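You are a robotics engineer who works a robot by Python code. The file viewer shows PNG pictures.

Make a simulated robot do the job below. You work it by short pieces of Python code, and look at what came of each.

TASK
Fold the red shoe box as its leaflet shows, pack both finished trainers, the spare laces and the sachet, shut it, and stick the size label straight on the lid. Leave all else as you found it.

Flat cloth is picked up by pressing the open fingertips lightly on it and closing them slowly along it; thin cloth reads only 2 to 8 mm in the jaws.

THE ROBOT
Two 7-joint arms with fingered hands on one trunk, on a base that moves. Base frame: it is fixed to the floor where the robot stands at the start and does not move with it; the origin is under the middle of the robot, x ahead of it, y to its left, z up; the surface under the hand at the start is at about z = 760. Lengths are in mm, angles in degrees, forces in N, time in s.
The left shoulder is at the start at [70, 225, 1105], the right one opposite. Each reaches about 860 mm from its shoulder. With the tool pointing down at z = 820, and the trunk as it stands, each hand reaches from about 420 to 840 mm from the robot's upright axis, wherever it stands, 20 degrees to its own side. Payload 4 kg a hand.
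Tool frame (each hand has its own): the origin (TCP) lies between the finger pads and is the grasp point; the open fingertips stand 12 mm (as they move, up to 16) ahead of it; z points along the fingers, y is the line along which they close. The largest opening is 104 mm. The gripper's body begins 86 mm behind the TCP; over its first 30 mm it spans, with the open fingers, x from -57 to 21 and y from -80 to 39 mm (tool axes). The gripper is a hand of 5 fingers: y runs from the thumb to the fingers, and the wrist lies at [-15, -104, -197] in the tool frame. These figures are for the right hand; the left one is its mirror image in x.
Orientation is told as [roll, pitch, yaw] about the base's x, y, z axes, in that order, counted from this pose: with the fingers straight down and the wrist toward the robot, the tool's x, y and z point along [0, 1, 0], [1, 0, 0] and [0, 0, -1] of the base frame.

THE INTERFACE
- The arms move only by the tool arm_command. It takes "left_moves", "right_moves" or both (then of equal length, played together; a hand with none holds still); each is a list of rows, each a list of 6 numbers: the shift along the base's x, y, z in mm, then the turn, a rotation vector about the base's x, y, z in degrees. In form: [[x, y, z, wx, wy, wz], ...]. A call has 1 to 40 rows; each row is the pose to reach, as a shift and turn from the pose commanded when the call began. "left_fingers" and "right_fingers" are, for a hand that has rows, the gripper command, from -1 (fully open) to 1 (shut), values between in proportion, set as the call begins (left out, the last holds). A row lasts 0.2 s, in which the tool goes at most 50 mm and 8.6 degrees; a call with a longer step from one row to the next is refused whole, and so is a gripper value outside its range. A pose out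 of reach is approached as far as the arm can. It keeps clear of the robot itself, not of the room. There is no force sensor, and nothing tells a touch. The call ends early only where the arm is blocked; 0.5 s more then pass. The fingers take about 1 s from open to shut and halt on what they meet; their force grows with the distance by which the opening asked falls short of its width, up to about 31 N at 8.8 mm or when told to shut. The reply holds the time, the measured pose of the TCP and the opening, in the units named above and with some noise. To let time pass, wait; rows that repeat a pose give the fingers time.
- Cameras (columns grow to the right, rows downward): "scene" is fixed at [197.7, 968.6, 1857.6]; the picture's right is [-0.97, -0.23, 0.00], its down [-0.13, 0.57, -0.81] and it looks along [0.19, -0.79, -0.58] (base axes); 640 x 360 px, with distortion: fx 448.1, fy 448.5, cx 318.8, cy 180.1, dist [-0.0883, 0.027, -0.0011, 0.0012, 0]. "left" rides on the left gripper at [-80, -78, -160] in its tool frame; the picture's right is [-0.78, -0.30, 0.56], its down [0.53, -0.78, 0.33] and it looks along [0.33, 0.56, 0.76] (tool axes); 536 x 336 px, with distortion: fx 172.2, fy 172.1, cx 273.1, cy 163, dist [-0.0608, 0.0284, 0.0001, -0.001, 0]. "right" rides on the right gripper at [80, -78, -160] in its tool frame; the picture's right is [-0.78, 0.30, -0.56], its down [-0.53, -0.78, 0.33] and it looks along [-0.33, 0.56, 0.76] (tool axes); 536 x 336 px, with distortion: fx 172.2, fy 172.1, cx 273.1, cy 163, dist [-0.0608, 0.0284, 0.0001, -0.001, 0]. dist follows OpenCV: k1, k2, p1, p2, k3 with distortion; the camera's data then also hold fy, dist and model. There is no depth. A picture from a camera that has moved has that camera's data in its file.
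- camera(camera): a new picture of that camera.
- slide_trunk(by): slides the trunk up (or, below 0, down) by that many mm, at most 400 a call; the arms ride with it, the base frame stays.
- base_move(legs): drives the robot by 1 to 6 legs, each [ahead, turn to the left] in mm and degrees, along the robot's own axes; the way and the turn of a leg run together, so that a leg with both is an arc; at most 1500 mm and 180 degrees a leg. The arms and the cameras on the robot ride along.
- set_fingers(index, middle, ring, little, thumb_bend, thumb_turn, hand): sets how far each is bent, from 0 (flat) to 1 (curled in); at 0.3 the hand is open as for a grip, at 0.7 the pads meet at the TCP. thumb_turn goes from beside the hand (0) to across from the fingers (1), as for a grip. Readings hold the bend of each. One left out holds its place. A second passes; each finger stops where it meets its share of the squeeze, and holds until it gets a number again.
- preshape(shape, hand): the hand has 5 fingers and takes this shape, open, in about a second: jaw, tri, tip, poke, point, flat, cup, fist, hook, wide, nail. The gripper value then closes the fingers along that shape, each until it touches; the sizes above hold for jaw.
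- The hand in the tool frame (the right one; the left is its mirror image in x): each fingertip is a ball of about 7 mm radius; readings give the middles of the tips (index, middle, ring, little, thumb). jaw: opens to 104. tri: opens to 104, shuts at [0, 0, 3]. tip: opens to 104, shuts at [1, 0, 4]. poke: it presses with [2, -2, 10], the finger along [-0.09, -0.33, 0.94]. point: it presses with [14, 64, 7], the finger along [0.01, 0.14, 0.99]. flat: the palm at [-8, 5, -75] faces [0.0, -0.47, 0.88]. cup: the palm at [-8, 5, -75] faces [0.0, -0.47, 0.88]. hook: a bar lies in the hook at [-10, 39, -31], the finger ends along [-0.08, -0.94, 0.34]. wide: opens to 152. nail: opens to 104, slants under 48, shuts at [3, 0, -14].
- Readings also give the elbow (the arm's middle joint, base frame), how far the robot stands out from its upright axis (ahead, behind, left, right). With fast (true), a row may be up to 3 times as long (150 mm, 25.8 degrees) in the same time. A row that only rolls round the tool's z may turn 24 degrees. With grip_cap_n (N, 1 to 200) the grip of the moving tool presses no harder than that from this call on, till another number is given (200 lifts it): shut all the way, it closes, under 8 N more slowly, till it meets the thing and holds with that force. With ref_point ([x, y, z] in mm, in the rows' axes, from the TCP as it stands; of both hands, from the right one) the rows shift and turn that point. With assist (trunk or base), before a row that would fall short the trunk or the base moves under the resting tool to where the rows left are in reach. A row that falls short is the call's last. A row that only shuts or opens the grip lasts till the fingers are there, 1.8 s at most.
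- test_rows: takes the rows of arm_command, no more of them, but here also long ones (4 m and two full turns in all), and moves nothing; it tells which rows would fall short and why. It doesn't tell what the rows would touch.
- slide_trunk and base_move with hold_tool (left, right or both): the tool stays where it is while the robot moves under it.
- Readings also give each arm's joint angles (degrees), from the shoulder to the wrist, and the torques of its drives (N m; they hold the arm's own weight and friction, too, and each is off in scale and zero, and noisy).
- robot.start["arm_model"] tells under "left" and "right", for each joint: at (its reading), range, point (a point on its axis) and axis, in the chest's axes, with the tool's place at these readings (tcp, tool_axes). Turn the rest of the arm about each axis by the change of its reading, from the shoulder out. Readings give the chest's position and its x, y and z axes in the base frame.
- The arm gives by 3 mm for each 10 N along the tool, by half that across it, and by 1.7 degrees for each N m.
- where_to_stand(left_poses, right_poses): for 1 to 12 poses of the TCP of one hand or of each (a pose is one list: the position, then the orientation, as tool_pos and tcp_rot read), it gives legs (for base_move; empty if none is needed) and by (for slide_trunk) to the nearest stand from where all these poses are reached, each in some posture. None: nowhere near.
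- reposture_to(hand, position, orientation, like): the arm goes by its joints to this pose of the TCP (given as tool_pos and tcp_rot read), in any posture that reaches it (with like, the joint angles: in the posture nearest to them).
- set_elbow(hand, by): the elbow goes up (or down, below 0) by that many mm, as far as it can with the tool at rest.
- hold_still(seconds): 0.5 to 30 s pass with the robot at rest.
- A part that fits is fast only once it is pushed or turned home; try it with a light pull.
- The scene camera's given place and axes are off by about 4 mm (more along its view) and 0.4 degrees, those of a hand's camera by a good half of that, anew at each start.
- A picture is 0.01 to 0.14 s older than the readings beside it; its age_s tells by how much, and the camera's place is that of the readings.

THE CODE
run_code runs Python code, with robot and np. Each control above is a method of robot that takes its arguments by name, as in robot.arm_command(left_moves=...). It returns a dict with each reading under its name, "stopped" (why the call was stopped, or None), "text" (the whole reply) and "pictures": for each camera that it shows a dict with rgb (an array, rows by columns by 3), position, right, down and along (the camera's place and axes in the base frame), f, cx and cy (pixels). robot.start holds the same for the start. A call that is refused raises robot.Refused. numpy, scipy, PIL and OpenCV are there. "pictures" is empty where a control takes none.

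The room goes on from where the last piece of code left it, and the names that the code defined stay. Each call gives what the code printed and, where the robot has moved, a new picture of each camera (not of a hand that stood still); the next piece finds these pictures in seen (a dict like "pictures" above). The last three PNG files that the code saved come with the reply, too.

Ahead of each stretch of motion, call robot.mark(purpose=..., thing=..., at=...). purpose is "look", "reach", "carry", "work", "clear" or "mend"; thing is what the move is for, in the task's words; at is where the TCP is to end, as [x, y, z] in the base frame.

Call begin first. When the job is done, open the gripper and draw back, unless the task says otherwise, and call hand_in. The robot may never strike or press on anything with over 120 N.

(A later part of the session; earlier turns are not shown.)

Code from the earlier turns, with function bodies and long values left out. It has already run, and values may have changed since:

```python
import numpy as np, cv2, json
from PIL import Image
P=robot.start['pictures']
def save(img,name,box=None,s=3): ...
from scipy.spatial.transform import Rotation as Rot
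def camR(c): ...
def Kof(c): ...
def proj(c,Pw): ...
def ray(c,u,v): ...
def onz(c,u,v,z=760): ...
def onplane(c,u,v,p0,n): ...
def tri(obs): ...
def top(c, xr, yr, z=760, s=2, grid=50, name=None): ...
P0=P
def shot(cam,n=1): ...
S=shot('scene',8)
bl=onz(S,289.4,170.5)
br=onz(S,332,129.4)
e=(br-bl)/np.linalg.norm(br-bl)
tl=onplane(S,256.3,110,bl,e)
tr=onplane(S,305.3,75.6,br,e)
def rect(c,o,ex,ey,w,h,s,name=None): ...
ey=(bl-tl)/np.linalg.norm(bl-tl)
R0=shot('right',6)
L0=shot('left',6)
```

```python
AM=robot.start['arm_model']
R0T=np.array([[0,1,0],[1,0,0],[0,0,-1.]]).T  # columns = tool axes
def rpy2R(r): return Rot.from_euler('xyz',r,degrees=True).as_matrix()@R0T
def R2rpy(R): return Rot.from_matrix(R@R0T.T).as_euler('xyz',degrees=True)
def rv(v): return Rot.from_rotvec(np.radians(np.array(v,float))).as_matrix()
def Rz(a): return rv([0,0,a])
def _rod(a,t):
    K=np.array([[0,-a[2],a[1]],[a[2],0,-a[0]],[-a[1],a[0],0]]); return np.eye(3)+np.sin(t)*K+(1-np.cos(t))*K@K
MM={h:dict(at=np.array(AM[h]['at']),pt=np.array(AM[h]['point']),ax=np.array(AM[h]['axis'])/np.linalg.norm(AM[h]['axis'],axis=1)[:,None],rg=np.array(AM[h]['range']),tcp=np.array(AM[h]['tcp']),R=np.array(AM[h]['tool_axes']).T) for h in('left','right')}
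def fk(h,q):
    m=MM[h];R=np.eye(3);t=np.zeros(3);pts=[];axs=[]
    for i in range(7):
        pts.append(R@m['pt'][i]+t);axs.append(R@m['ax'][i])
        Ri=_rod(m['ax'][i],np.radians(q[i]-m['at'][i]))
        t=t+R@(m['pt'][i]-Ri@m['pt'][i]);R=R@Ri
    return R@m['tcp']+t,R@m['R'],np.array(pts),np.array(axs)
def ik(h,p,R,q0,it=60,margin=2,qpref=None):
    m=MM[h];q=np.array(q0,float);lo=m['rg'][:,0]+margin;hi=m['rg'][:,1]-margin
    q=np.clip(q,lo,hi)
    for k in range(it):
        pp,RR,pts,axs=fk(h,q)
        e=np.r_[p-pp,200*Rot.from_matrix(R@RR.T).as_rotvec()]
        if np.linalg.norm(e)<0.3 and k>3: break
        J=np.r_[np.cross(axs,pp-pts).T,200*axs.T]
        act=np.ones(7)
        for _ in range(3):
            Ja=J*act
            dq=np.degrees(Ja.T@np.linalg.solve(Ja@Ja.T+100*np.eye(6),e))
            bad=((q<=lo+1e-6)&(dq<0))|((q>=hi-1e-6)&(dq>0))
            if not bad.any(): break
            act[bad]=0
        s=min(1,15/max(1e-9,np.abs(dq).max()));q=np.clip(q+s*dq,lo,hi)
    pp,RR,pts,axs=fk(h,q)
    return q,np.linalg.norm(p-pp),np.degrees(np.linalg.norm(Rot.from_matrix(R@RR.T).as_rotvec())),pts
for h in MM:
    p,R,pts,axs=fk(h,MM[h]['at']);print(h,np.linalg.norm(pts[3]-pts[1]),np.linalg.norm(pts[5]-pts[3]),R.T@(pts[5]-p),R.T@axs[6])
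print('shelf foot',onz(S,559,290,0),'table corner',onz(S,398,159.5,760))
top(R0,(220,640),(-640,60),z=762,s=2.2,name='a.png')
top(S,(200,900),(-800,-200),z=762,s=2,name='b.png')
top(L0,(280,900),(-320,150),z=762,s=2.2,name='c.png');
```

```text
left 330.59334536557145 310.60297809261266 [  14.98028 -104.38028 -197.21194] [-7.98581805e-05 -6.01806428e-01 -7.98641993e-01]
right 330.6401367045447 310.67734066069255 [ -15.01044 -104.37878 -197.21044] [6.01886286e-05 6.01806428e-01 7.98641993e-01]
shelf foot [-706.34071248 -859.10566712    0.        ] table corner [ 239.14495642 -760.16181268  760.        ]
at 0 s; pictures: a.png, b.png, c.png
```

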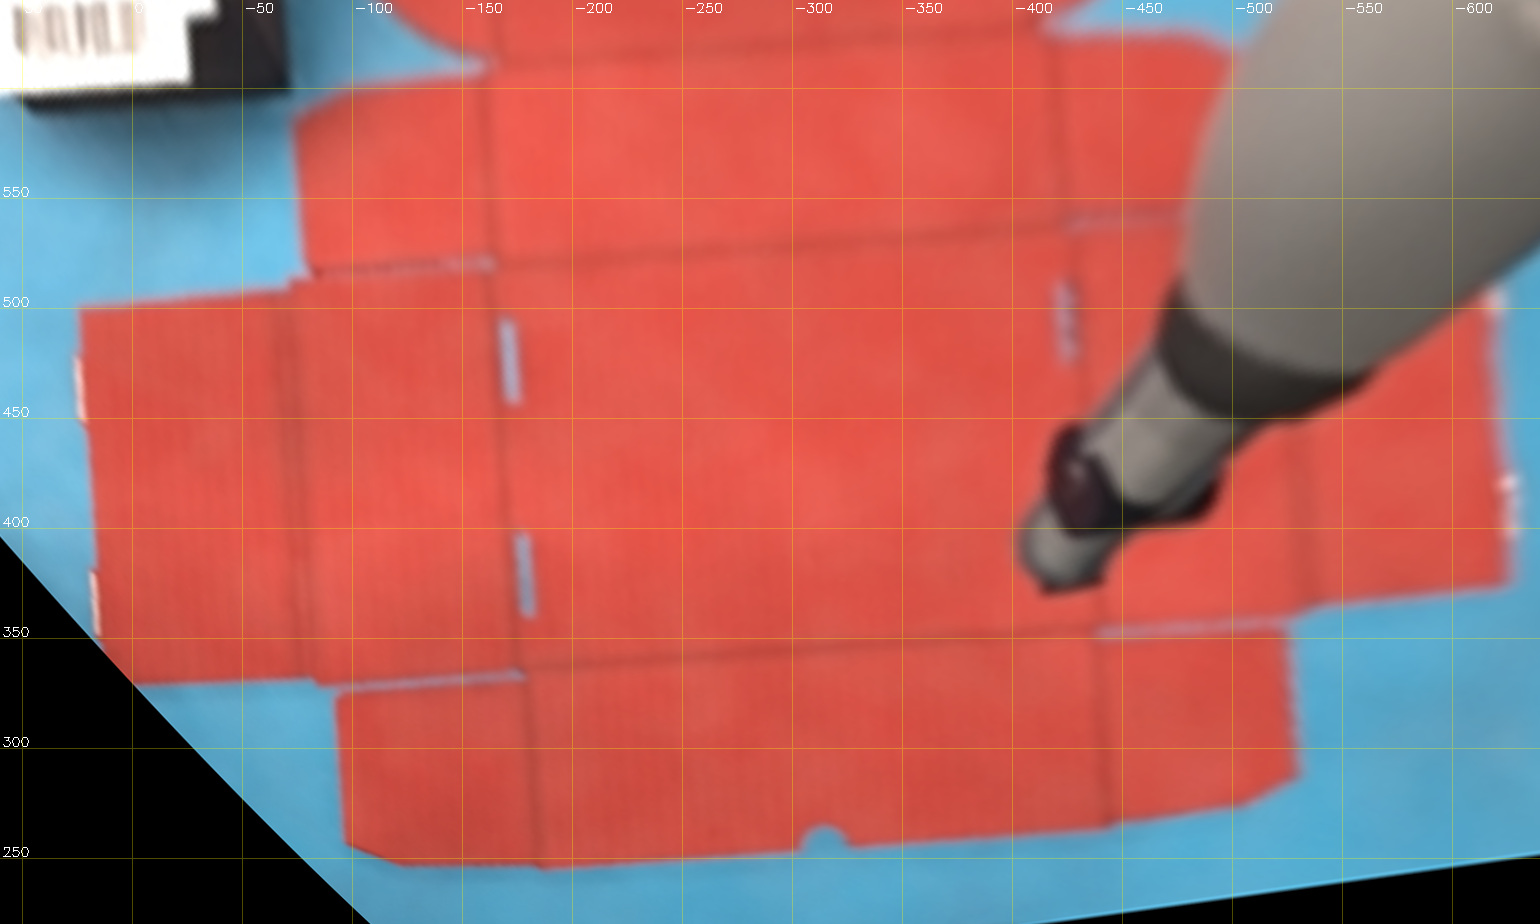

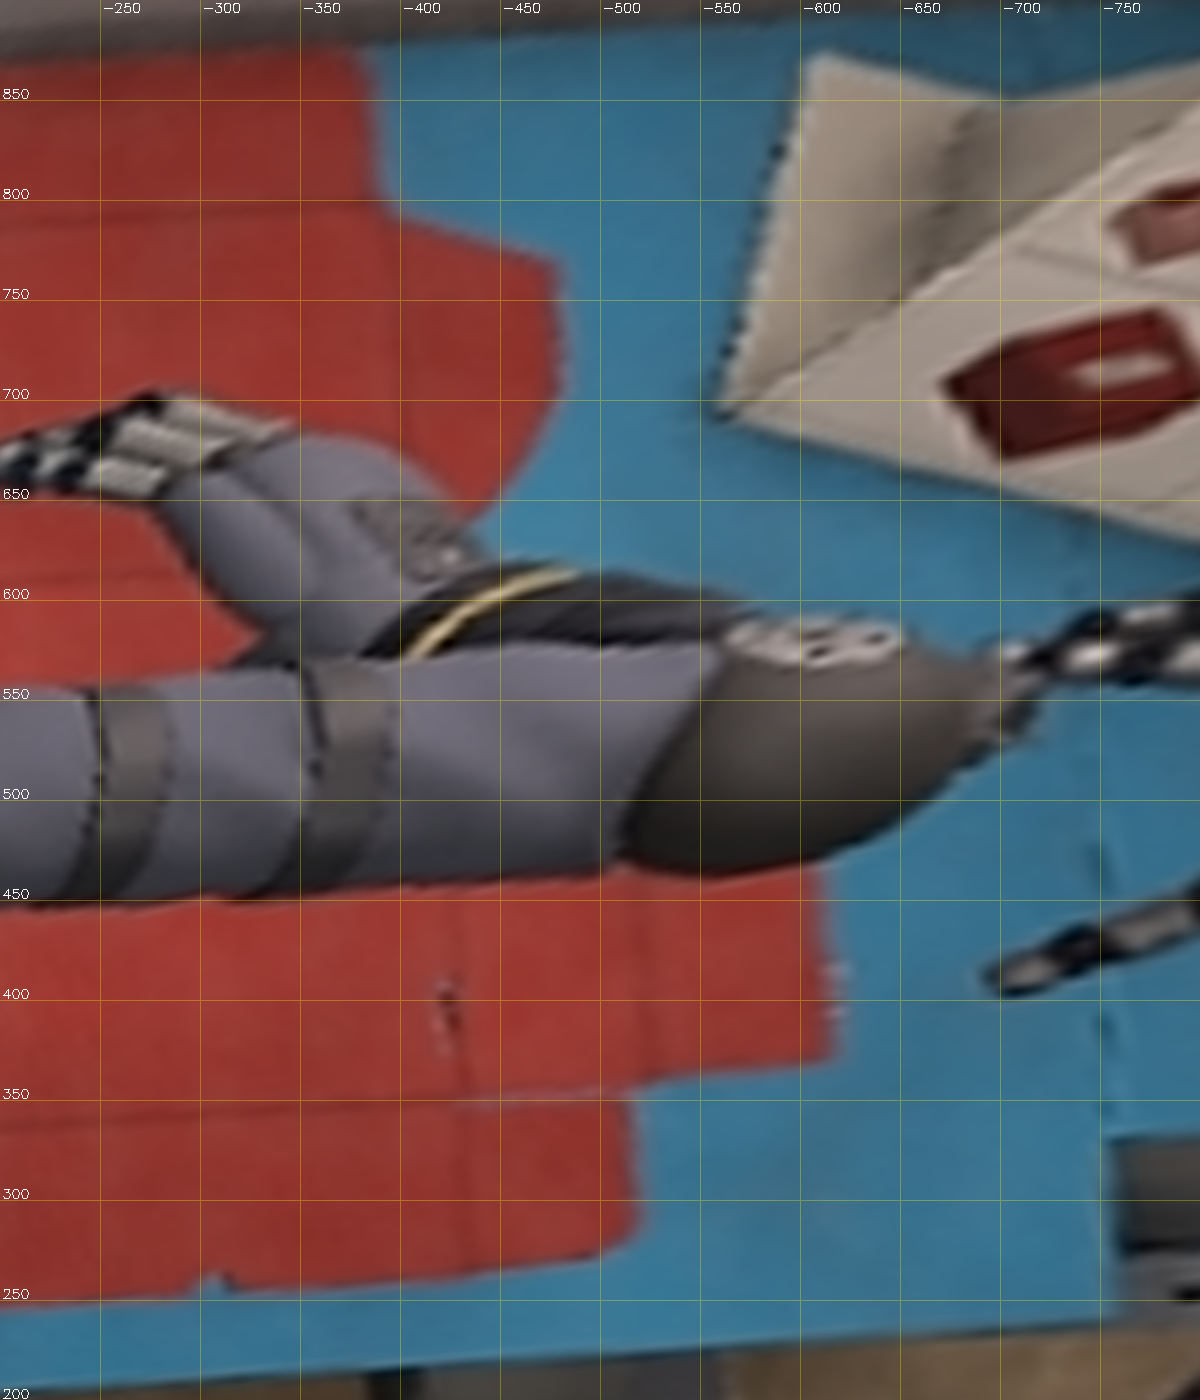

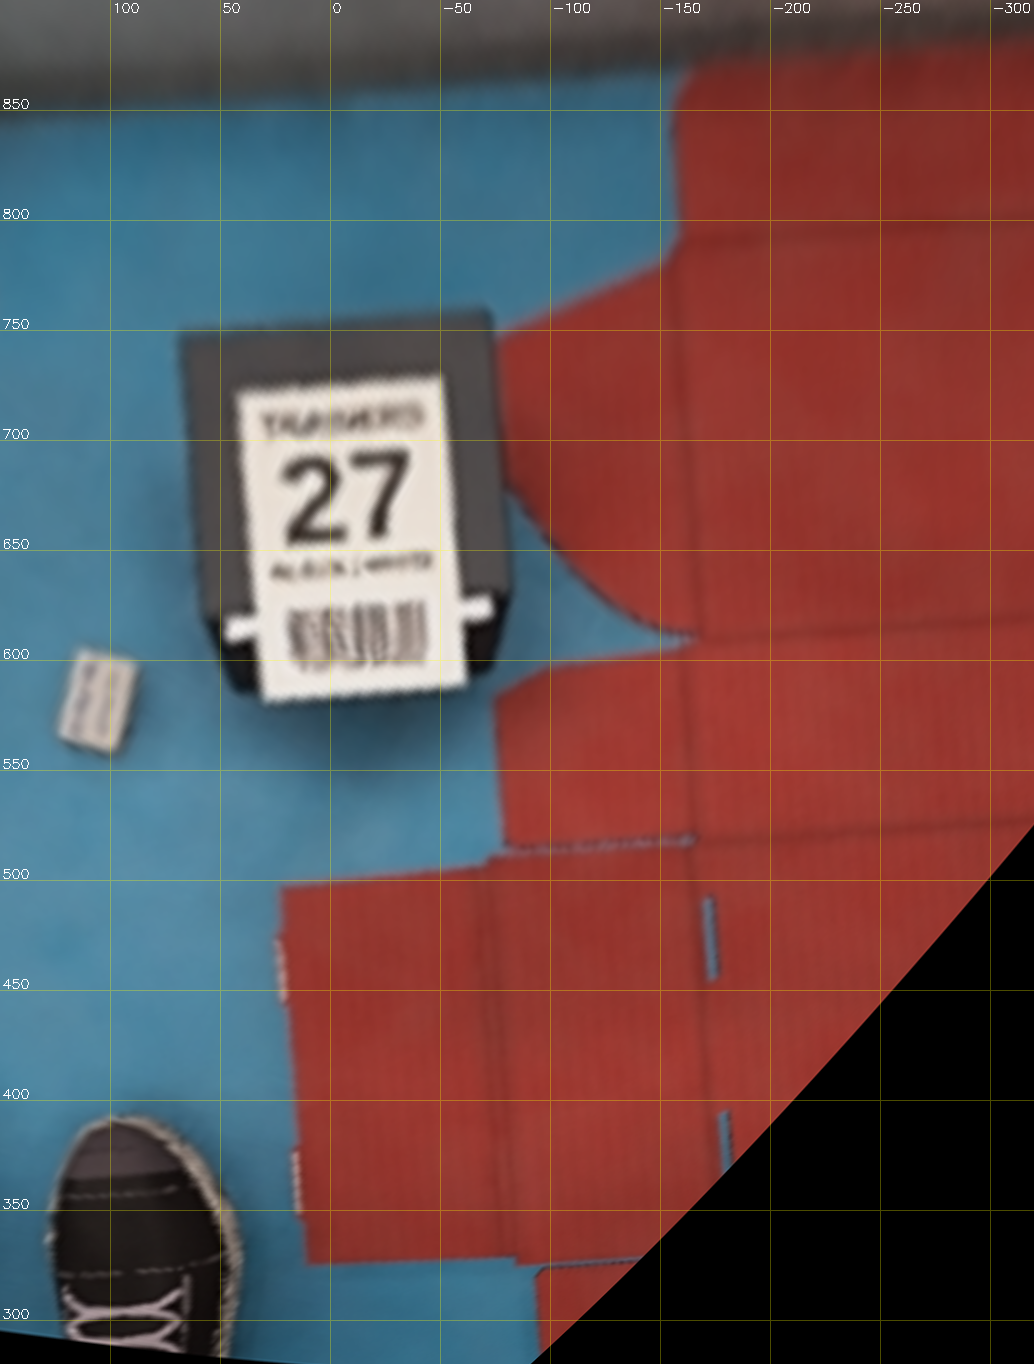

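```python
BOX=dict(c=np.array([436.5,-302.,760.]),yaw=4.0)
def B(u,v,w=0): return BOX['c']+Rz(BOX['yaw'])@np.array([u,v,w],float)
def toB(p): return (np.asarray(p,float)-BOX['c'])@Rz(BOX['yaw'])
def RB(yaw=0,pitch=0,roll=0):
    # hand orientation in the box frame; pitch>0 tips the fingers forward (away from the wrist side)
    return Rz(BOX['yaw']+yaw)@rv([0,-pitch,0])@rv([roll,0,0])@R0T
rng=np.random.default_rng(0)
def sols(h,p,R,stand,n=10):
    x,y,hd,cz=stand;C=Rz(hd);o=np.array([x,y,cz]);pc=C.T@(p-o);Rc=C.T@R;out=[]
    for i in range(n):
        q0=MM[h]['at']+rng.normal(0,25,7)*(i>0)
        q,ep,er,pts=ik(h,pc,Rc,q0)
        if ep<1 and er<.5:
            m=np.min(np.r_[q-MM[h]['rg'][:,0],MM[h]['rg'][:,1]-q]);out.append((m,q,C@pts[3]+o))
    out.sort(key=lambda a:-a[0]);return out
poses=[('right','front',B(-165,-50,5),RB(15)),('right','front2',B(-40,-50,50),RB(15)),('right','ear',B(140,-200,5),RB(90)),('right','side',B(0,-305,5),RB(90)),('right','side2',B(0,-120,200),RB(90)),('right','side3',B(0,-125,30),RB(90)),
('left','hold',B(0,50,10),RB(-60)),('left','side',B(0,305,5),RB(-90)),('left','side2',B(0,120,200),RB(-90)),('left','side3',B(0,125,30),RB(-90)),('left','shoe',B(45,0,60),RB(0)),('left','shoe2',B(-45,0,170),RB(0)),('right','lid',B(80,-40,330),RB(30,40))]
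for stand in [(0,0,-20,1105),(-130,-180,0,1105),(-130,-180,0,1200),(-100,-220,0,1200),(-100,-220,0,1280),(-130,-100,-15,1200)]:
    print(stand)
    for h,n,p,R in poses:
        s=sols(h,p,R,stand,6)
        print('  ',h,n,None if not s else (round(s[0][0]),s[0][1].round().astype(int).tolist(),s[0][2].round().astype(int).tolist()))
n=np.array([-np.sin(np.radians(4)),np.cos(np.radians(4)),0])
for uv in [(410,91),(410,184),(638,106),(600,208),(408,20)]: print(onplane(S,*uv,(-706,-859,0),n))
```

```text
(0, 0, -20, 1105)
   right front (12, [-9, 30, 8, 132, 49, -85, -19], [-94, -383, 821])
   right front2 (28, [30, 49, -33, 116, 57, -72, 4], [27, -505, 918])
   right ear None
   right side None
   right side2 (8, [79, 39, -58, 65, 110, -107, -81], [171, -508, 1065])
   right side3 (11, [55, 31, -38, 60, 86, -104, -95], [164, -470, 953])
   left hold (37, [60, 14, -80, 99, 34, -70, 48], [429, 150, 944])
   left side (18, [22, 53, -39, 126, 64, -65, -14], [316, 395, 915])
   left side2 (34, [97, 31, -89, 110, 88, -56, 16], [468, 231, 1142])
   left side3 (36, [41, 21, -52, 108, 51, -76, -4], [381, 213, 878])
   left shoe (15, [78, -8, -91, 72, 43, -97, 104], [417, 16, 1038])
   left shoe2 (8, [110, -15, -104, 83, 80, -92, 121], [384, -14, 1207])
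   right lid (43, [62, 50, -38, 101, 96, -47, -17], [98, -534, 1015])
(-130, -180, 0, 1105)
   right front (9, [12, 52, -35, 135, 28, -74, 38], [1, -657, 900])
   right front2 (29, [35, 41, -39, 115, 39, -79, 28], [101, -613, 905])
   right ear None
   right side (20, [75, 39, -89, 22, 128, -91, -116], [199, -598, 1036])
   right side2 (12, [70, 38, -41, 71, 97, -103, -62], [196, -599, 1026])
   right side3 (39, [68, 45, -73, 67, 112, -76, -79], [173, -623, 1019])
   left hold (39, [69, 16, -84, 82, 63, -50, 12], [242, 116, 991])
   left side (53, [71, 47, -86, 83, 111, -57, -62], [167, 272, 1027])
   left side2 (41, [83, 23, -70, 81, 100, -74, -31], [249, 158, 1076])
   left side3 (47, [73, 24, -84, 78, 98, -55, -41], [236, 164, 1017])
   left shoe (18, [79, -5, -90, 66, 43, -78, 81], [260, -4, 1041])
   left shoe2 (20, [103, -3, -99, 88, 66, -84, 98], [261, 9, 1173])
   right lid (40, [69, 51, -49, 104, 64, -41, 17], [149, -653, 1040])
(-130, -180, 0, 1200)
   right front (21, [-8, 31, -19, 123, 17, -66, 14], [-83, -567, 913])
   right front2 (37, [46, 49, -69, 107, 35, -56, 44], [111, -642, 1046])
   right ear None
   right side None
   right side2 (25, [64, 42, -52, 72, 101, -90, -70], [175, -615, 1101])
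   right side3 (41, [56, 38, -64, 57, 104, -74, -88], [171, -592, 1056])
   left hold (35, [59, 12, -85, 71, 58, -42, 6], [221, 97, 1035])
   left side (55, [51, 39, -68, 72, 99, -60, -70], [153, 240, 1039])
   left side2 (45, [71, 23, -68, 81, 91, -70, -35], [237, 156, 1106])
   left side3 (43, [58, 20, -74, 68, 88, -56, -50], [212, 138, 1037])
   left shoe (15, [67, -8, -90, 57, 32, -71, 80], [239, -19, 1075])
   left shoe2 (21, [74, -2, -86, 87, 37, -94, 89], [256, 11, 1111])
   right lid (39, [39, 32, -18, 105, 54, -52, -4], [131, -576, 992])
(-100, -220, 0, 1200)
   right front (17, [-9, 30, -28, 127, 9, -68, 22], [-59, -602, 910])
   right front2 (32, [15, 24, -28, 112, 19, -76, 17], [64, -571, 909])
   right ear None
   right side (29, [54, 40, -53, 36, 100, -86, -110], [190, -643, 1053])
   right side2 (24, [57, 41, -44, 83, 95, -91, -60], [196, -649, 1071])
   right side3 (38, [45, 36, -48, 70, 90, -77, -78], [174, -628, 1015])
   left hold (44, [63, 21, -94, 83, 56, -38, 16], [251, 107, 1058])
   left side (55, [47, 47, -65, 78, 100, -60, -72], [151, 233, 1043])
   left side2 (52, [78, 34, -80, 92, 99, -61, -34], [250, 171, 1143])
   left side3 (53, [63, 30, -87, 80, 96, -48, -48], [235, 151, 1068])
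   left shoe (25, [68, 2, -93, 74, 32, -75, 86], [276, -3, 1075])
   left shoe2 (26, [87, 4, -100, 100, 49, -89, 104], [300, 9, 1179])
   right lid (31, [36, 27, -17, 113, 45, -57, 1], [158, -589, 969])
(-100, -220, 0, 1280)
   right front (30, [-17, 16, -18, 114, 6, -55, 5], [-106, -530, 970])
   right front2 (42, [13, 27, -36, 102, 17, -61, 21], [53, -582, 991])
   right ear None
   right side None
   right side2 (38, [57, 43, -59, 79, 100, -77, -68], [187, -659, 1153])
   right side3 (49, [48, 33, -65, 56, 101, -66, -89], [188, -612, 1096])
   left hold (40, [53, 17, -90, 70, 55, -32, 6], [227, 81, 1087])
   left side (60, [44, 40, -70, 64, 104, -55, -83], [160, 204, 1096])
   left side2 (55, [67, 32, -78, 88, 93, -58, -38], [239, 163, 1171])
   left side3 (47, [57, 24, -89, 67, 100, -42, -59], [230, 123, 1114])
   left shoe (22, [56, -1, -88, 63, 21, -68, 83], [244, -22, 1097])
   left shoe2 (27, [73, 4, -100, 95, 36, -87, 101], [286, 8, 1183])
   right lid (34, [42, 47, -47, 110, 34, -29, 28], [137, -677, 1114])
(-130, -100, -15, 1200)
   right front (32, [3, 23, -19, 112, 29, -69, -8], [-117, -463, 895])
   right front2 (52, [38, 29, -47, 92, 41, -62, 9], [24, -529, 975])
   right ear None
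   right side None
   right side2 (14, [74, 17, -48, 37, 89, -101, -91], [160, -493, 1125])
   right side3 None
   left hold (44, [68, 21, -99, 78, 51, -37, 34], [302, 120, 1079])
   left side (56, [36, 52, -55, 88, 90, -53, -55], [194, 305, 1033])
   left side2 (49, [69, 34, -67, 91, 85, -66, -21], [297, 196, 1105])
   left side3 (56, [66, 33, -91, 80, 92, -40, -33], [292, 186, 1083])
   left shoe (23, [70, 0, -92, 60, 35, -75, 90], [289, -1, 1084])
   left shoe2 (19, [80, 3, -91, 86, 44, -96, 101], [309, 12, 1141])
   right lid (54, [58, 31, -43, 86, 78, -38, -18], [82, -556, 1060])
[ 224.26008623 -793.94987789 1080.09392409]
[ 170.08799917 -797.73795924  608.31017015]
[-684.73271865 -857.51284682 1093.84524419]
[-716.44637123 -859.73048144  572.83448934]
[ 263.6755708  -791.19367871 1370.95765149]
at 0 s; pictures: none, as the robot has not moved
```

```python
from scipy.spatial.transform import Slerp
ST=dict(robot.start)
CMD={h:[np.array(ST[h+'_tool_pos'],float),rpy2R(ST[h+'_tcp_rot'])] for h in('left','right')}
def meas(h,r=None):
    r=r or ST; return np.array(r[h+'_tool_pos'],float),rpy2R(r[h+'_tcp_rot'])
def resync(hs=('left','right')):
    for h in hs: CMD[h]=list(meas(h))
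def upd(r):
    global ST
    ST.update({k:v for k,v in r.items() if k!='pictures'}); return r
def ang(Ra,Rb): return np.degrees(np.linalg.norm(Rot.from_matrix(Ra@Rb.T).as_rotvec()))
def plan(h,wps,start=None,wmax=8.0):
    # wps: (p,R,step mm per row) ; R None keeps
    p0,R0=start or CMD[h];out=[]
    for w in wps:
        p1=np.array(w[0],float);R1=R0 if w[1] is None else w[1];v=w[2] if len(w)>2 else 40
        n=max(1,int(np.ceil(max(np.linalg.norm(p1-p0)/v,ang(R0,R1)/wmax)-1e-6)))
        d=Rot.from_matrix(R1@R0.T).as_rotvec()
        for i in range(1,n+1): out.append((p0+(p1-p0)*i/n,Rot.from_rotvec(d*i/n).as_matrix()@R0))
        p0,R0=p1,R1
    return out
def rows_of(h,ps):
    p0,R0=CMD[h]
    return [np.r_[p-p0,np.degrees(Rot.from_matrix(R@R0.T).as_rotvec())].round(3).tolist() for p,R in ps]
def stretch(h,ps,n):
    if len(ps)==n: return ps
    al=[tuple(CMD[h])]+list(ps);t=np.arange(len(al));tt=np.linspace(0,len(ps),n+1)[1:]
    Pp=np.array([a[0] for a in al]);sl=Slerp(t,Rot.from_matrix([a[1] for a in al]))
    return [(np.array([np.interp(x,t,Pp[:,k]) for k in range(3)]),sl(x).as_matrix()) for x in tt]
def status(hs=('left','right')):
    for h in hs:
        p,R=meas(h);print(h,'box',toB(p).round(1),'pos',p,'rpy',ST[h+'_tcp_rot'],'err',((p-CMD[h][0])@Rz(BOX['yaw'])).round(1),round(ang(R,CMD[h][1]),1),'w',ST[h+'_gripper_width'],'q',np.round(ST[h+'_joint angles']).astype(int).tolist(),'elb',np.round(ST[h+'_elbow']).astype(int).tolist())
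LAST={}
def go(left=None,right=None,lf=None,rf=None,quiet=False,sync=True,**kw):
    d={h:list(ps) for h,ps in(('left',left),('right',right)) if ps}
    n=max(len(v) for v in d.values())
    for h in d: d[h]=stretch(h,d[h],n) if sync else d[h]+[d[h][-1]]*(n-len(d[h]))
    for i in range(0,n,40):
        a=dict(kw)
        for h in d: a[h+'_moves']=rows_of(h,d[h][i:i+40])
        if i==0:
            if lf is not None:a['left_fingers']=lf
            if rf is not None:a['right_fingers']=rf
        r=upd(robot.arm_command(**a));LAST.update(r.get('pictures') or {})
        if r['stopped']:
            print('STOPPED:',r['stopped']);print(r['text'][:600]);resync(d.keys());status(d.keys());return False
        for h in d: CMD[h]=list(d[h][i:i+40][-1])
    if not quiet: status(d.keys())
    return True
def test(left=None,right=None):
    a={}
    d={h:list(ps) for h,ps in(('left',left),('right',right)) if ps};n=min(40,max(len(v) for v in d.values()))
    for h in d: a[h+'_moves']=rows_of(h,stretch(h,d[h],n))
    r=robot.test_rows(**a);print(r['text'][:1200]);return r
CAMT={'right':(np.array([80,-78,-160.]),np.array([[-0.7765,0.297,-0.5557],[-0.5348,-0.777,0.332],[-0.3332,0.5549,0.7622]])),'left':(np.array([-80,-78,-160.]),np.array([[-0.7765,-0.297,0.5557],[0.5348,-0.777,0.332],[0.3332,0.5549,0.7622]]))}
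def vcam(h,p,R):
    c={k:P0[h][k] for k in('f','fy','cx','cy','dist')};t,A=CAMT[h];c['position']=p+R@t
    c['right'],c['down'],c['along']=(R@A.T).T;return c
mask=np.zeros((336,536),np.uint8)
cv2.fillPoly(mask,[np.array([(272,152),(320,128),(345,136),(420,201),(460,195),(536,213),(536,336),(385,336),(372,280),(345,255),(332,220),(290,242),(245,260),(240,245),(275,215),(285,195),(312,178),(305,168)])],1)
U,V=np.meshgrid(np.linspace(0.03,.97,9),np.linspace(.12,.97,7));LP=tl+U[...,None]*(br-bl)+V[...,None]*(bl-tl)
nl=np.cross(br-bl,tl-bl);nl/=np.linalg.norm(nl);nl*=-np.sign(nl[0]);print(nl)
res=[]
for i in range(30000):
    p=np.array([rng.uniform(430,640),rng.uniform(-740,-450),rng.uniform(830,1100)]);yaw=rng.uniform(-80,0);pit=rng.uniform(-10,50);rol=rng.uniform(-30,30)
    if (p-bl)@nl<125: continue
    R=RB(yaw,pit,rol);uv=proj(vcam('right',p,R),LP)
    if np.isnan(uv).any() or (uv[...,0]<5).any() or (uv[...,0]>530).any() or (uv[...,1]<5).any() or (uv[...,1]>330).any(): continue
    if mask[uv[...,1].astype(int),uv[...,0].astype(int)].sum()>0: continue
    a=np.diff(uv,axis=0)[:,:-1];b=np.diff(uv,axis=1)[:-1];A=np.abs(a[...,0]*b[...,1]-a[...,1]*b[...,0])
    res.append((np.sqrt(A[-2:,-4:].mean()/(48.4*42)),np.sqrt(A.min()/(48.4*42)),p.round(),round(yaw),round(pit),round(rol)))
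res.sort(key=lambda r:-(r[0]+r[1]))
for r in res[:12]:
    R=RB(*r[3:]);print(r,[ (lambda s:None if not s else (round(s[0][0]),s[0][2].round().tolist()))(sols('right',r[2],R,st,4)) for st in[(0,0,0,1105),(-100,-230,4,1180)]])
```

```text
[-0.83528016  0.2197952   0.50398128]
(np.float64(0.4377386954041943), np.float64(0.3157880682641376), array([ 547., -703., 1080.]), -2, 34, -30) [(58, [124.0, -529.0, 988.0]), (37, [96.0, -726.0, 1037.0])]
(np.float64(0.44615733407320957), np.float64(0.2939773174000538), array([ 516., -714.,  986.]), -10, 46, -26) [(52, [83.0, -480.0, 895.0]), (34, [57.0, -766.0, 1117.0])]
(np.float64(0.42533973291583255), np.float64(0.30636447030539427), array([ 519., -715., 1032.]), -6, 37, -27) [(54, [133.0, -491.0, 919.0]), (33, [47.0, -751.0, 1060.0])]
(np.float64(0.39709825850897323), np.float64(0.3329594545545685), array([ 451., -735.,  909.]), -56, 33, 18) [(51, [87.0, -439.0, 854.0]), (31, [25.0, -524.0, 860.0])]
(np.float64(0.4062175958171677), np.float64(0.32196374214740303), array([ 460., -739.,  909.]), -54, 37, 15) [(52, [77.0, -444.0, 858.0]), (33, [35.0, -770.0, 1118.0])]
(np.float64(0.4021222225758854), np.float64(0.32250632817384367), array([ 539., -736., 1031.]), -19, 29, -17) [(62, [122.0, -535.0, 1002.0]), (42, [92.0, -731.0, 1043.0])]
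(np.float64(0.43766291638769317), np.float64(0.2837918437171331), array([ 490., -733.,  932.]), -13, 49, -24) [(55, [50.0, -467.0, 881.0]), (37, [-12.0, -666.0, 930.0])]
(np.float64(0.392648942042341), np.float64(0.309857695975589), array([ 441., -724.,  918.]), -62, 39, 19) [(43, [79.0, -414.0, 834.0]), (28, [-26.0, -653.0, 920.0])]
(np.float64(0.39254027765348537), np.float64(0.3030605586976319), array([ 452., -740.,  993.]), -41, 42, 4) [(48, [60.0, -483.0, 898.0]), (25, [8.0, -622.0, 899.0])]
(np.float64(0.3967288029262094), np.float64(0.2970491527367884), array([ 471., -721., 1056.]), -11, 41, -18) [(52, [114.0, -493.0, 917.0]), (24, [10.0, -712.0, 980.0])]
(np.float64(0.38908439668367917), np.float64(0.3045578207000921), array([ 520., -713., 1047.]), -10, 30, -23) [(56, [118.0, -524.0, 972.0]), (34, [66.0, -770.0, 1177.0])]
(np.float64(0.36601458582173), np.float64(0.3273182061897955), array([ 457., -693.,  967.]), -62, -5, 27) [(47, [36.0, -554.0, 1119.0]), (35, [32.0, -777.0, 1176.0])]
at 0 s; pictures: none, as the robot has not moved
```

```python
HP=np.array([[6,59,4],[-11,59,4],[-28,60,0],[-43,57,-19],[0,-60,2],[6,62,-60],[-45,60,-70],[80,-78,-160]],float)
U,V=np.meshgrid(np.linspace(0.03,.97,9),np.linspace(.14,.97,7));LP=tl+U[...,None]*(br-bl)+V[...,None]*(bl-tl)
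use=np.ones((7,9),bool);use[:3,:2]=False
U2,V2=np.meshgrid(np.linspace(0,1,22),np.linspace(0,1,16));LQ=(tl+U2[...,None]*(br-bl)+V2[...,None]*(bl-tl)).reshape(-1,3)
def score(x):
    p=x[:3];R=RB(*x[3:]);hp=p+HP@R.T
    if np.linalg.norm(hp[:,None]-LQ[None],axis=2).min()<55 or hp[:,2].min()<810: return 0
    uv=proj(vcam('right',p,R),LP);w=uv[use]
    if np.isnan(uv).any() or (w[:,0]<5).any() or (w[:,0]>530).any() or (w[:,1]<5).any() or (w[:,1]>330).any(): return 0
    if mask[w[:,1].astype(int),w[:,0].astype(int)].sum()>0: return 0
    a=np.diff(uv,axis=0)[:,:-1]/41;b=np.diff(uv,axis=1)[:-1]/48.4;sv=np.linalg.svd(np.stack([a,b],-1),compute_uv=False)[...,1]
    return sv[-2:,-3:].mean()+sv[:4,2:].mean()
best=[]
for r in res[:5]:
    x=np.r_[r[2],r[3:]].astype(float);s=score(x)
    for i in range(1500):
        y=x+rng.normal(0,1,6)*np.array([12,12,12,3,3,3])*rng.choice([.3,1]);
        if abs(y[5])>35 or y[4]>55: continue
        t=score(y)
        if t>s:x,s=y,t
    so=sols('right',x[:3],RB(*x[3:]),(0,0,0,1105),4)
    print(round(s,3),x.round(),None if not so else (round(so[0][0]),so[0][2].round()));best.append((s,x))
```

```text
1.38 [ 658. -934. 1016.   35.   29.  -29.] None
1.268 [ 617. -938.  963.   23.   29.  -23.] None
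1.133 [ 571. -906.  944.   17.   40.  -22.] None
1.131 [ 523. -856.  882.  -51.    9.   35.] None
1.242 [ 544. -903.  857.  -33.   21.   28.] None
at 0 s; pictures: none, as the robot has not moved
```

```python
def score2(x):
    w=x[:3]+RB(*x[3:])@np.array([-15,-104.4,-197.2])
    if np.linalg.norm(w-np.array([70,-225,1105]))>610: return 0
    if np.hypot(w[0]-245,w[1]+790)<190: return 0
    return score(x)
best=[]
for r in res[:6]:
    x=np.r_[r[2],r[3:]].astype(float);s=score2(x)
    for i in range(1500):
        y=x+rng.normal(0,1,6)*np.array([12,12,12,3,3,3])*rng.choice([.3,1]);
        if abs(y[5])>35 or y[4]>55: continue
        t=score2(y)
        if t>s:x,s=y,t
    so=sols('right',x[:3],RB(*x[3:]),(0,0,0,1105),4)
    print(round(s,3),x.round(),None if not so else (round(so[0][0]),so[0][2].round()));best.append((s,x))
best.sort(key=lambda a:-a[0]);x=best[0][1]
test(right=plan('right',[(x[:3],RB(*x[3:]),45)]));
```

```text
0.871 [ 588. -781. 1054.    6.   19.  -33.] (43, array([ 202., -526., 1067.]))
0.778 [ 553. -738.  979.   -7.   36.  -30.] (64, array([ 112., -512.,  946.]))
0.839 [ 577. -778. 1013.  -10.   21.  -23.] (51, array([ 190., -524., 1031.]))
0.893 [ 553. -768.  935.  -65.   18.   23.] (63, array([ 116., -550., 1068.]))
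0.864 [ 527. -745.  899.  -65.   21.   22.] (65, array([ 106., -511.,  943.]))
0.841 [ 577. -786. 1020.  -12.   21.  -19.] (45, array([ 219., -512., 1036.]))
every row is in reach
right fingertips at the last pose, as now bent (base frame): [[585.0, -812.0, 953.0], [573.0, -823.0, 946.0], [559.0, -832.0, 943.0], [538.0, -837.0, 954.0], [526.0, -719.0, 915.0]]
at 0 s; pictures: scene
```

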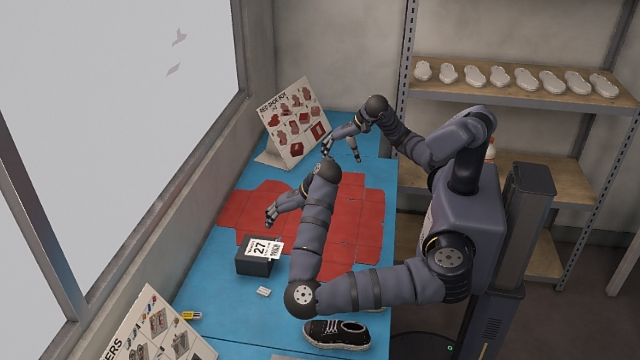

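```python
pl=np.array([588,-781,1054.]);Rl=RB(6,19,-33)
robot.mark(purpose='look',thing='leaflet of the red shoe box',at=pl.tolist())
go(right=plan('right',[(pl,Rl,45)]))
C1=shot('right',10)
rect(C1,tl-15*e-15*ey,e,ey,445,330,3.4,'a.png');save(C1['rgb'],'b.png',None,3)
```

```text
right box [ 118.9 -489.7  293.9] pos [ 589.3 -782.2 1053.9] rpy [-32.8, -19.0, 10.1] err [ 1.2 -1.3 -0.1] 0.3 w 103.4 q [67, 66, -16, 44, 65, -55, -58] elb [210, -523, 1066]
at 3 s; pictures: scene, right, a.png, b.png
```

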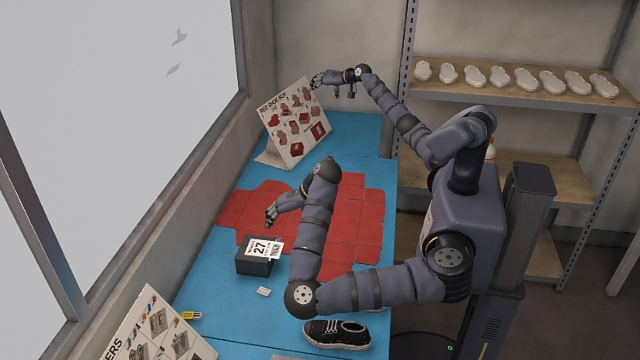

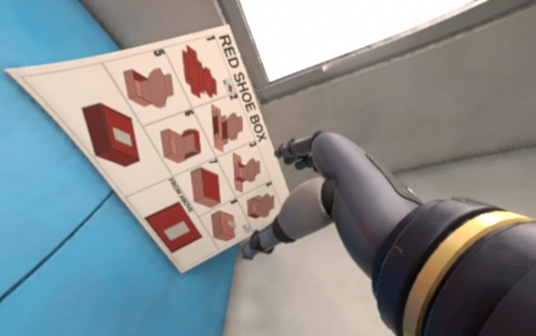

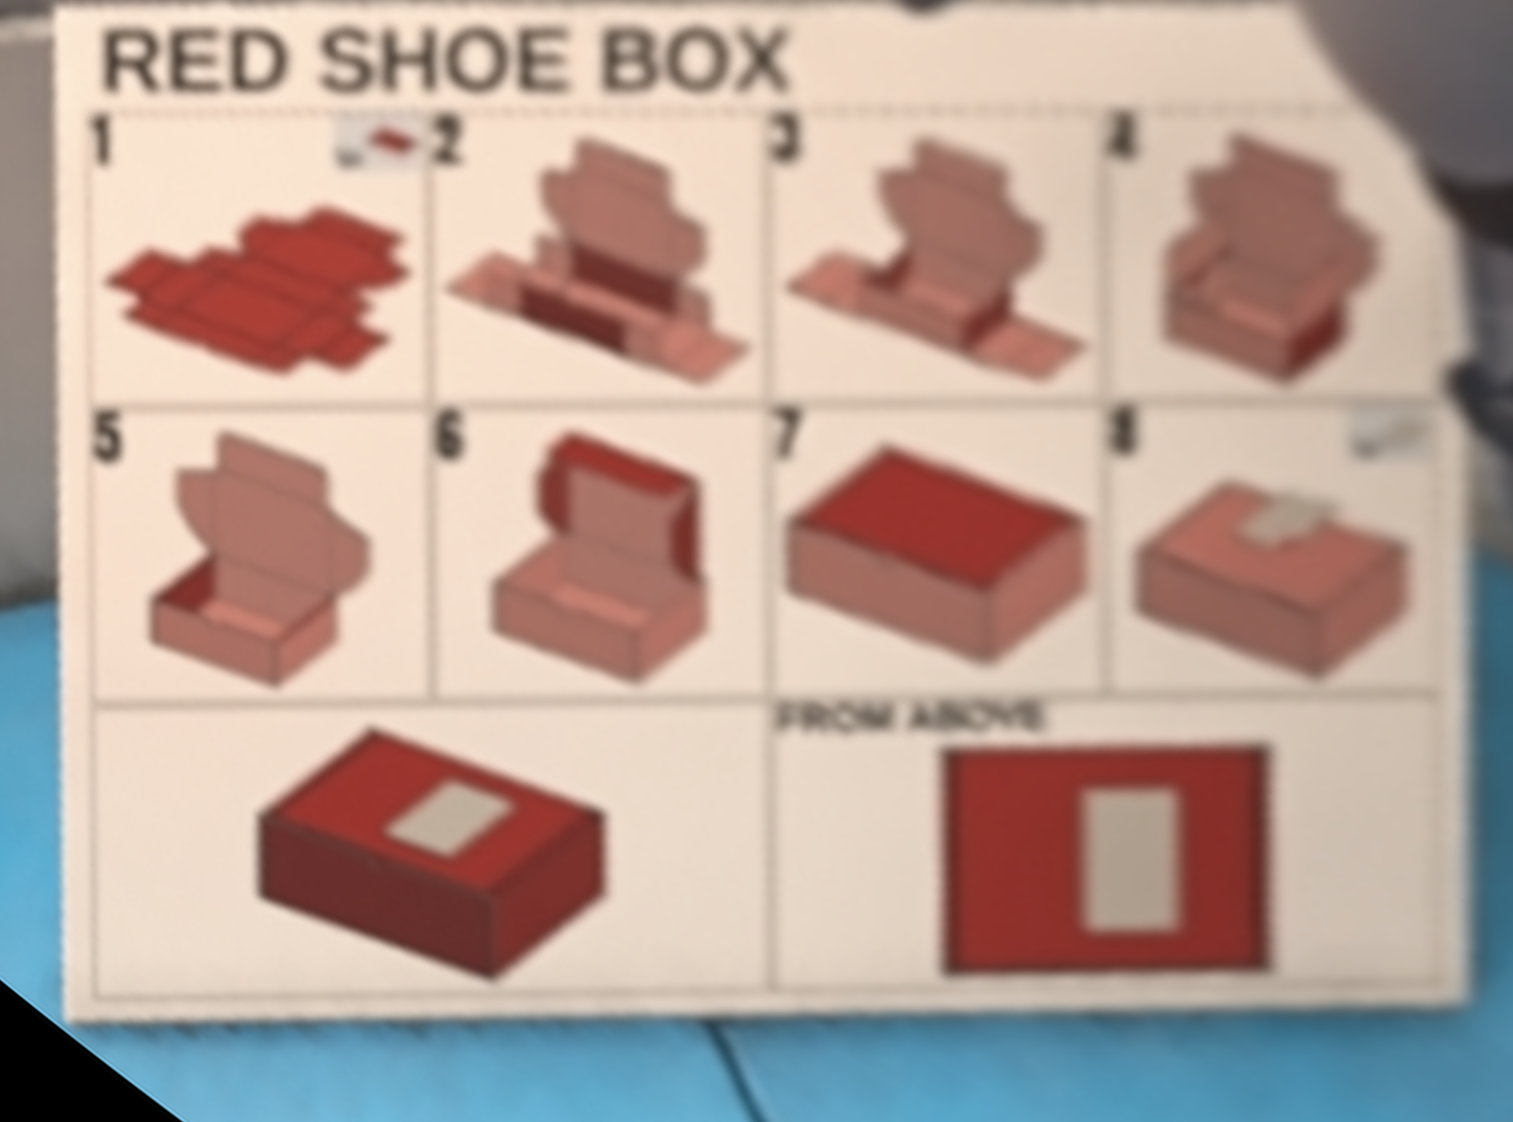

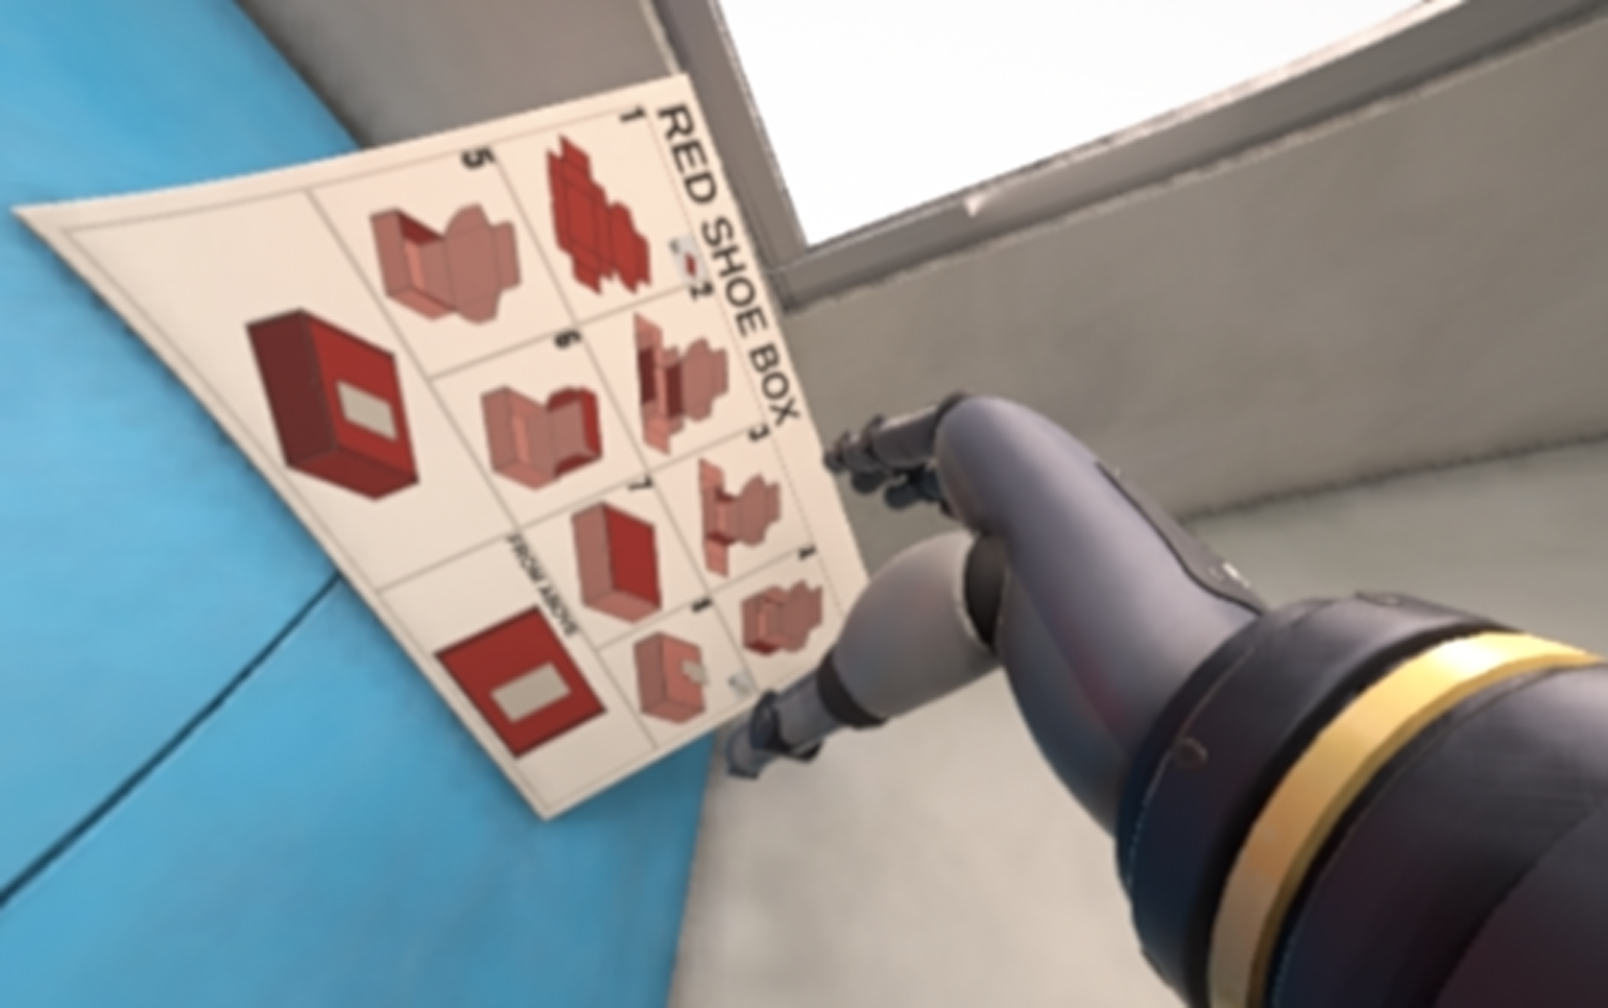

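```python
pt=np.array([400,-190,930.])
robot.mark(purpose='reach',thing='red shoe box',at=pt.tolist())
go(right=plan('right',[(pt,RB(6),48)]))
print(ST['stands out'])
r=upd(robot.slide_trunk(by=75));resync();status();print(r['stopped'],r['stands out'],r['chest position'])
```

```text
right box [-23.  114.3 170.8] pos [ 405.6 -189.6  930.8] rpy [-0.1, 0.1, 9.8] err [5.6 0.  0.8] 0.2 w 103.4 q [46, 52, -34, 144, 54, -103, 55] elb [231, -480, 968]
[569.0, 270.0, 408.0, 555.0]
left box [ 80.6 350.5 341.8] pos [ 492.5   53.3 1101.8] rpy [0.0, 0.1, 0.0] err [0. 0. 0.] 0.0 w 103.7 q [81, 22, -57, 116, 54, -115, 72] elb [376, 337, 1140]
right box [-21.5 114.1 245.2] pos [ 407.1 -189.7 1005.2] rpy [0.0, 0.2, 9.8] err [0. 0. 0.] 0.0 w 103.4 q [46, 53, -35, 144, 54, -102, 55] elb [232, -479, 1046]
None [569.0, 270.0, 409.0, 556.0] [1.0, -0.3, 1179.9]
at 8 s; pictures: scene, right, left
```

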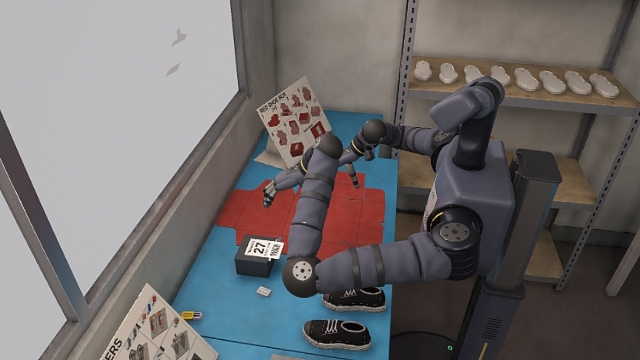

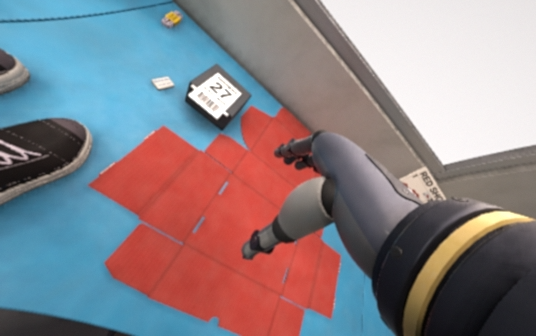

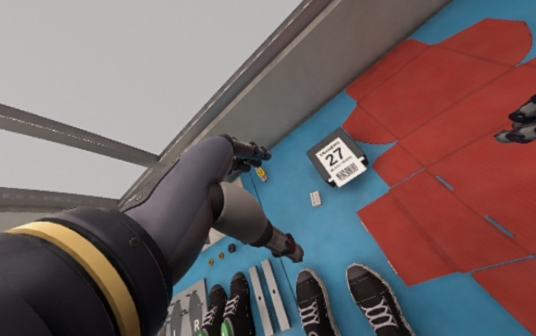

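```python
robot.mark(purpose='reach',thing='red shoe box',at=[370,-326,1005])
r=upd(robot.base_move(legs=[[0,73],[-172,0],[0,-69]]));resync();status();print(r['stopped'],r['robot x, y, heading'],r['stands out'],r['chest position'],r['chest axes'])
R1=shot('right',4);L1=shot('left',4)
def topB(c,ur,vr,w=2,s=2,grid=20,name=None,lines=None):
    us=np.arange(ur[1],ur[0],-1/s); vs=np.arange(vr[1],vr[0],-1/s)
    U,V=np.meshgrid(us,vs,indexing='ij')
    Pw=BOX['c']+np.stack([U,V,np.full_like(U,w)],-1)@Rz(BOX['yaw']).T
    uv=np.nan_to_num(proj(c,Pw),nan=-10).astype(np.float32)
    im=np.ascontiguousarray(cv2.remap(c['rgb'],uv[...,0],uv[...,1],cv2.INTER_CUBIC))
    if grid:
        for x in range(int(np.ceil(ur[0]/grid))*grid,int(ur[1]),grid):
            r=int(round((ur[1]-x)*s)); cv2.putText(im,str(x),(2,r-2),0,0.4,(255,255,255),1);cv2.line(im,(0,r),(25,r),(255,255,0),1)
            for y in range(int(np.ceil(vr[0]/grid))*grid,int(vr[1]),grid):
                q=int(round((vr[1]-y)*s));cv2.circle(im,(q,r),1 if (x%100 or y%100) else 3,(255,255,0),-1)
        for y in range(int(np.ceil(vr[0]/grid))*grid,int(vr[1]),grid):
            q=int(round((vr[1]-y)*s)); cv2.putText(im,str(y),(q+2,12),0,0.4,(255,255,255),1);cv2.line(im,(q,0),(q,20),(255,255,0),1)
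    if name: Image.fromarray(im).save(name)
    return im
topB(R1,(-200,400),(-340,340),name='a.png',s=2.2);topB(L1,(-200,400),(-340,340),name='b.png',s=2.2);
```

```text
left box [ 15.4 223.9 342.9] pos [ 436.2  -77.6 1102.9] rpy [0.0, 0.0, 4.0] err [0. 0. 0.] 0.0 w 103.7 q [81, 23, -57, 116, 54, -115, 72] elb [302, 195, 1141]
right box [-71.1 -20.3 245. ] pos [ 367.  -327.2 1005. ] rpy [-0.1, 0.2, 14.0] err [0. 0. 0.] 0.0 w 103.4 q [46, 52, -35, 144, 54, -102, 55] elb [218, -630, 1047]
None [-55.1, -168.0, 4.0] [569.0, 270.0, 410.0, 555.0] [-52.0, -166.6, 1179.9] [[0.9975, 0.0702, -0.0002], [-0.0702, 0.9975, -0.0004], [0.0002, 0.0004, 1.0]]
at 16 s; pictures: scene, right, left, a.png, b.png
```

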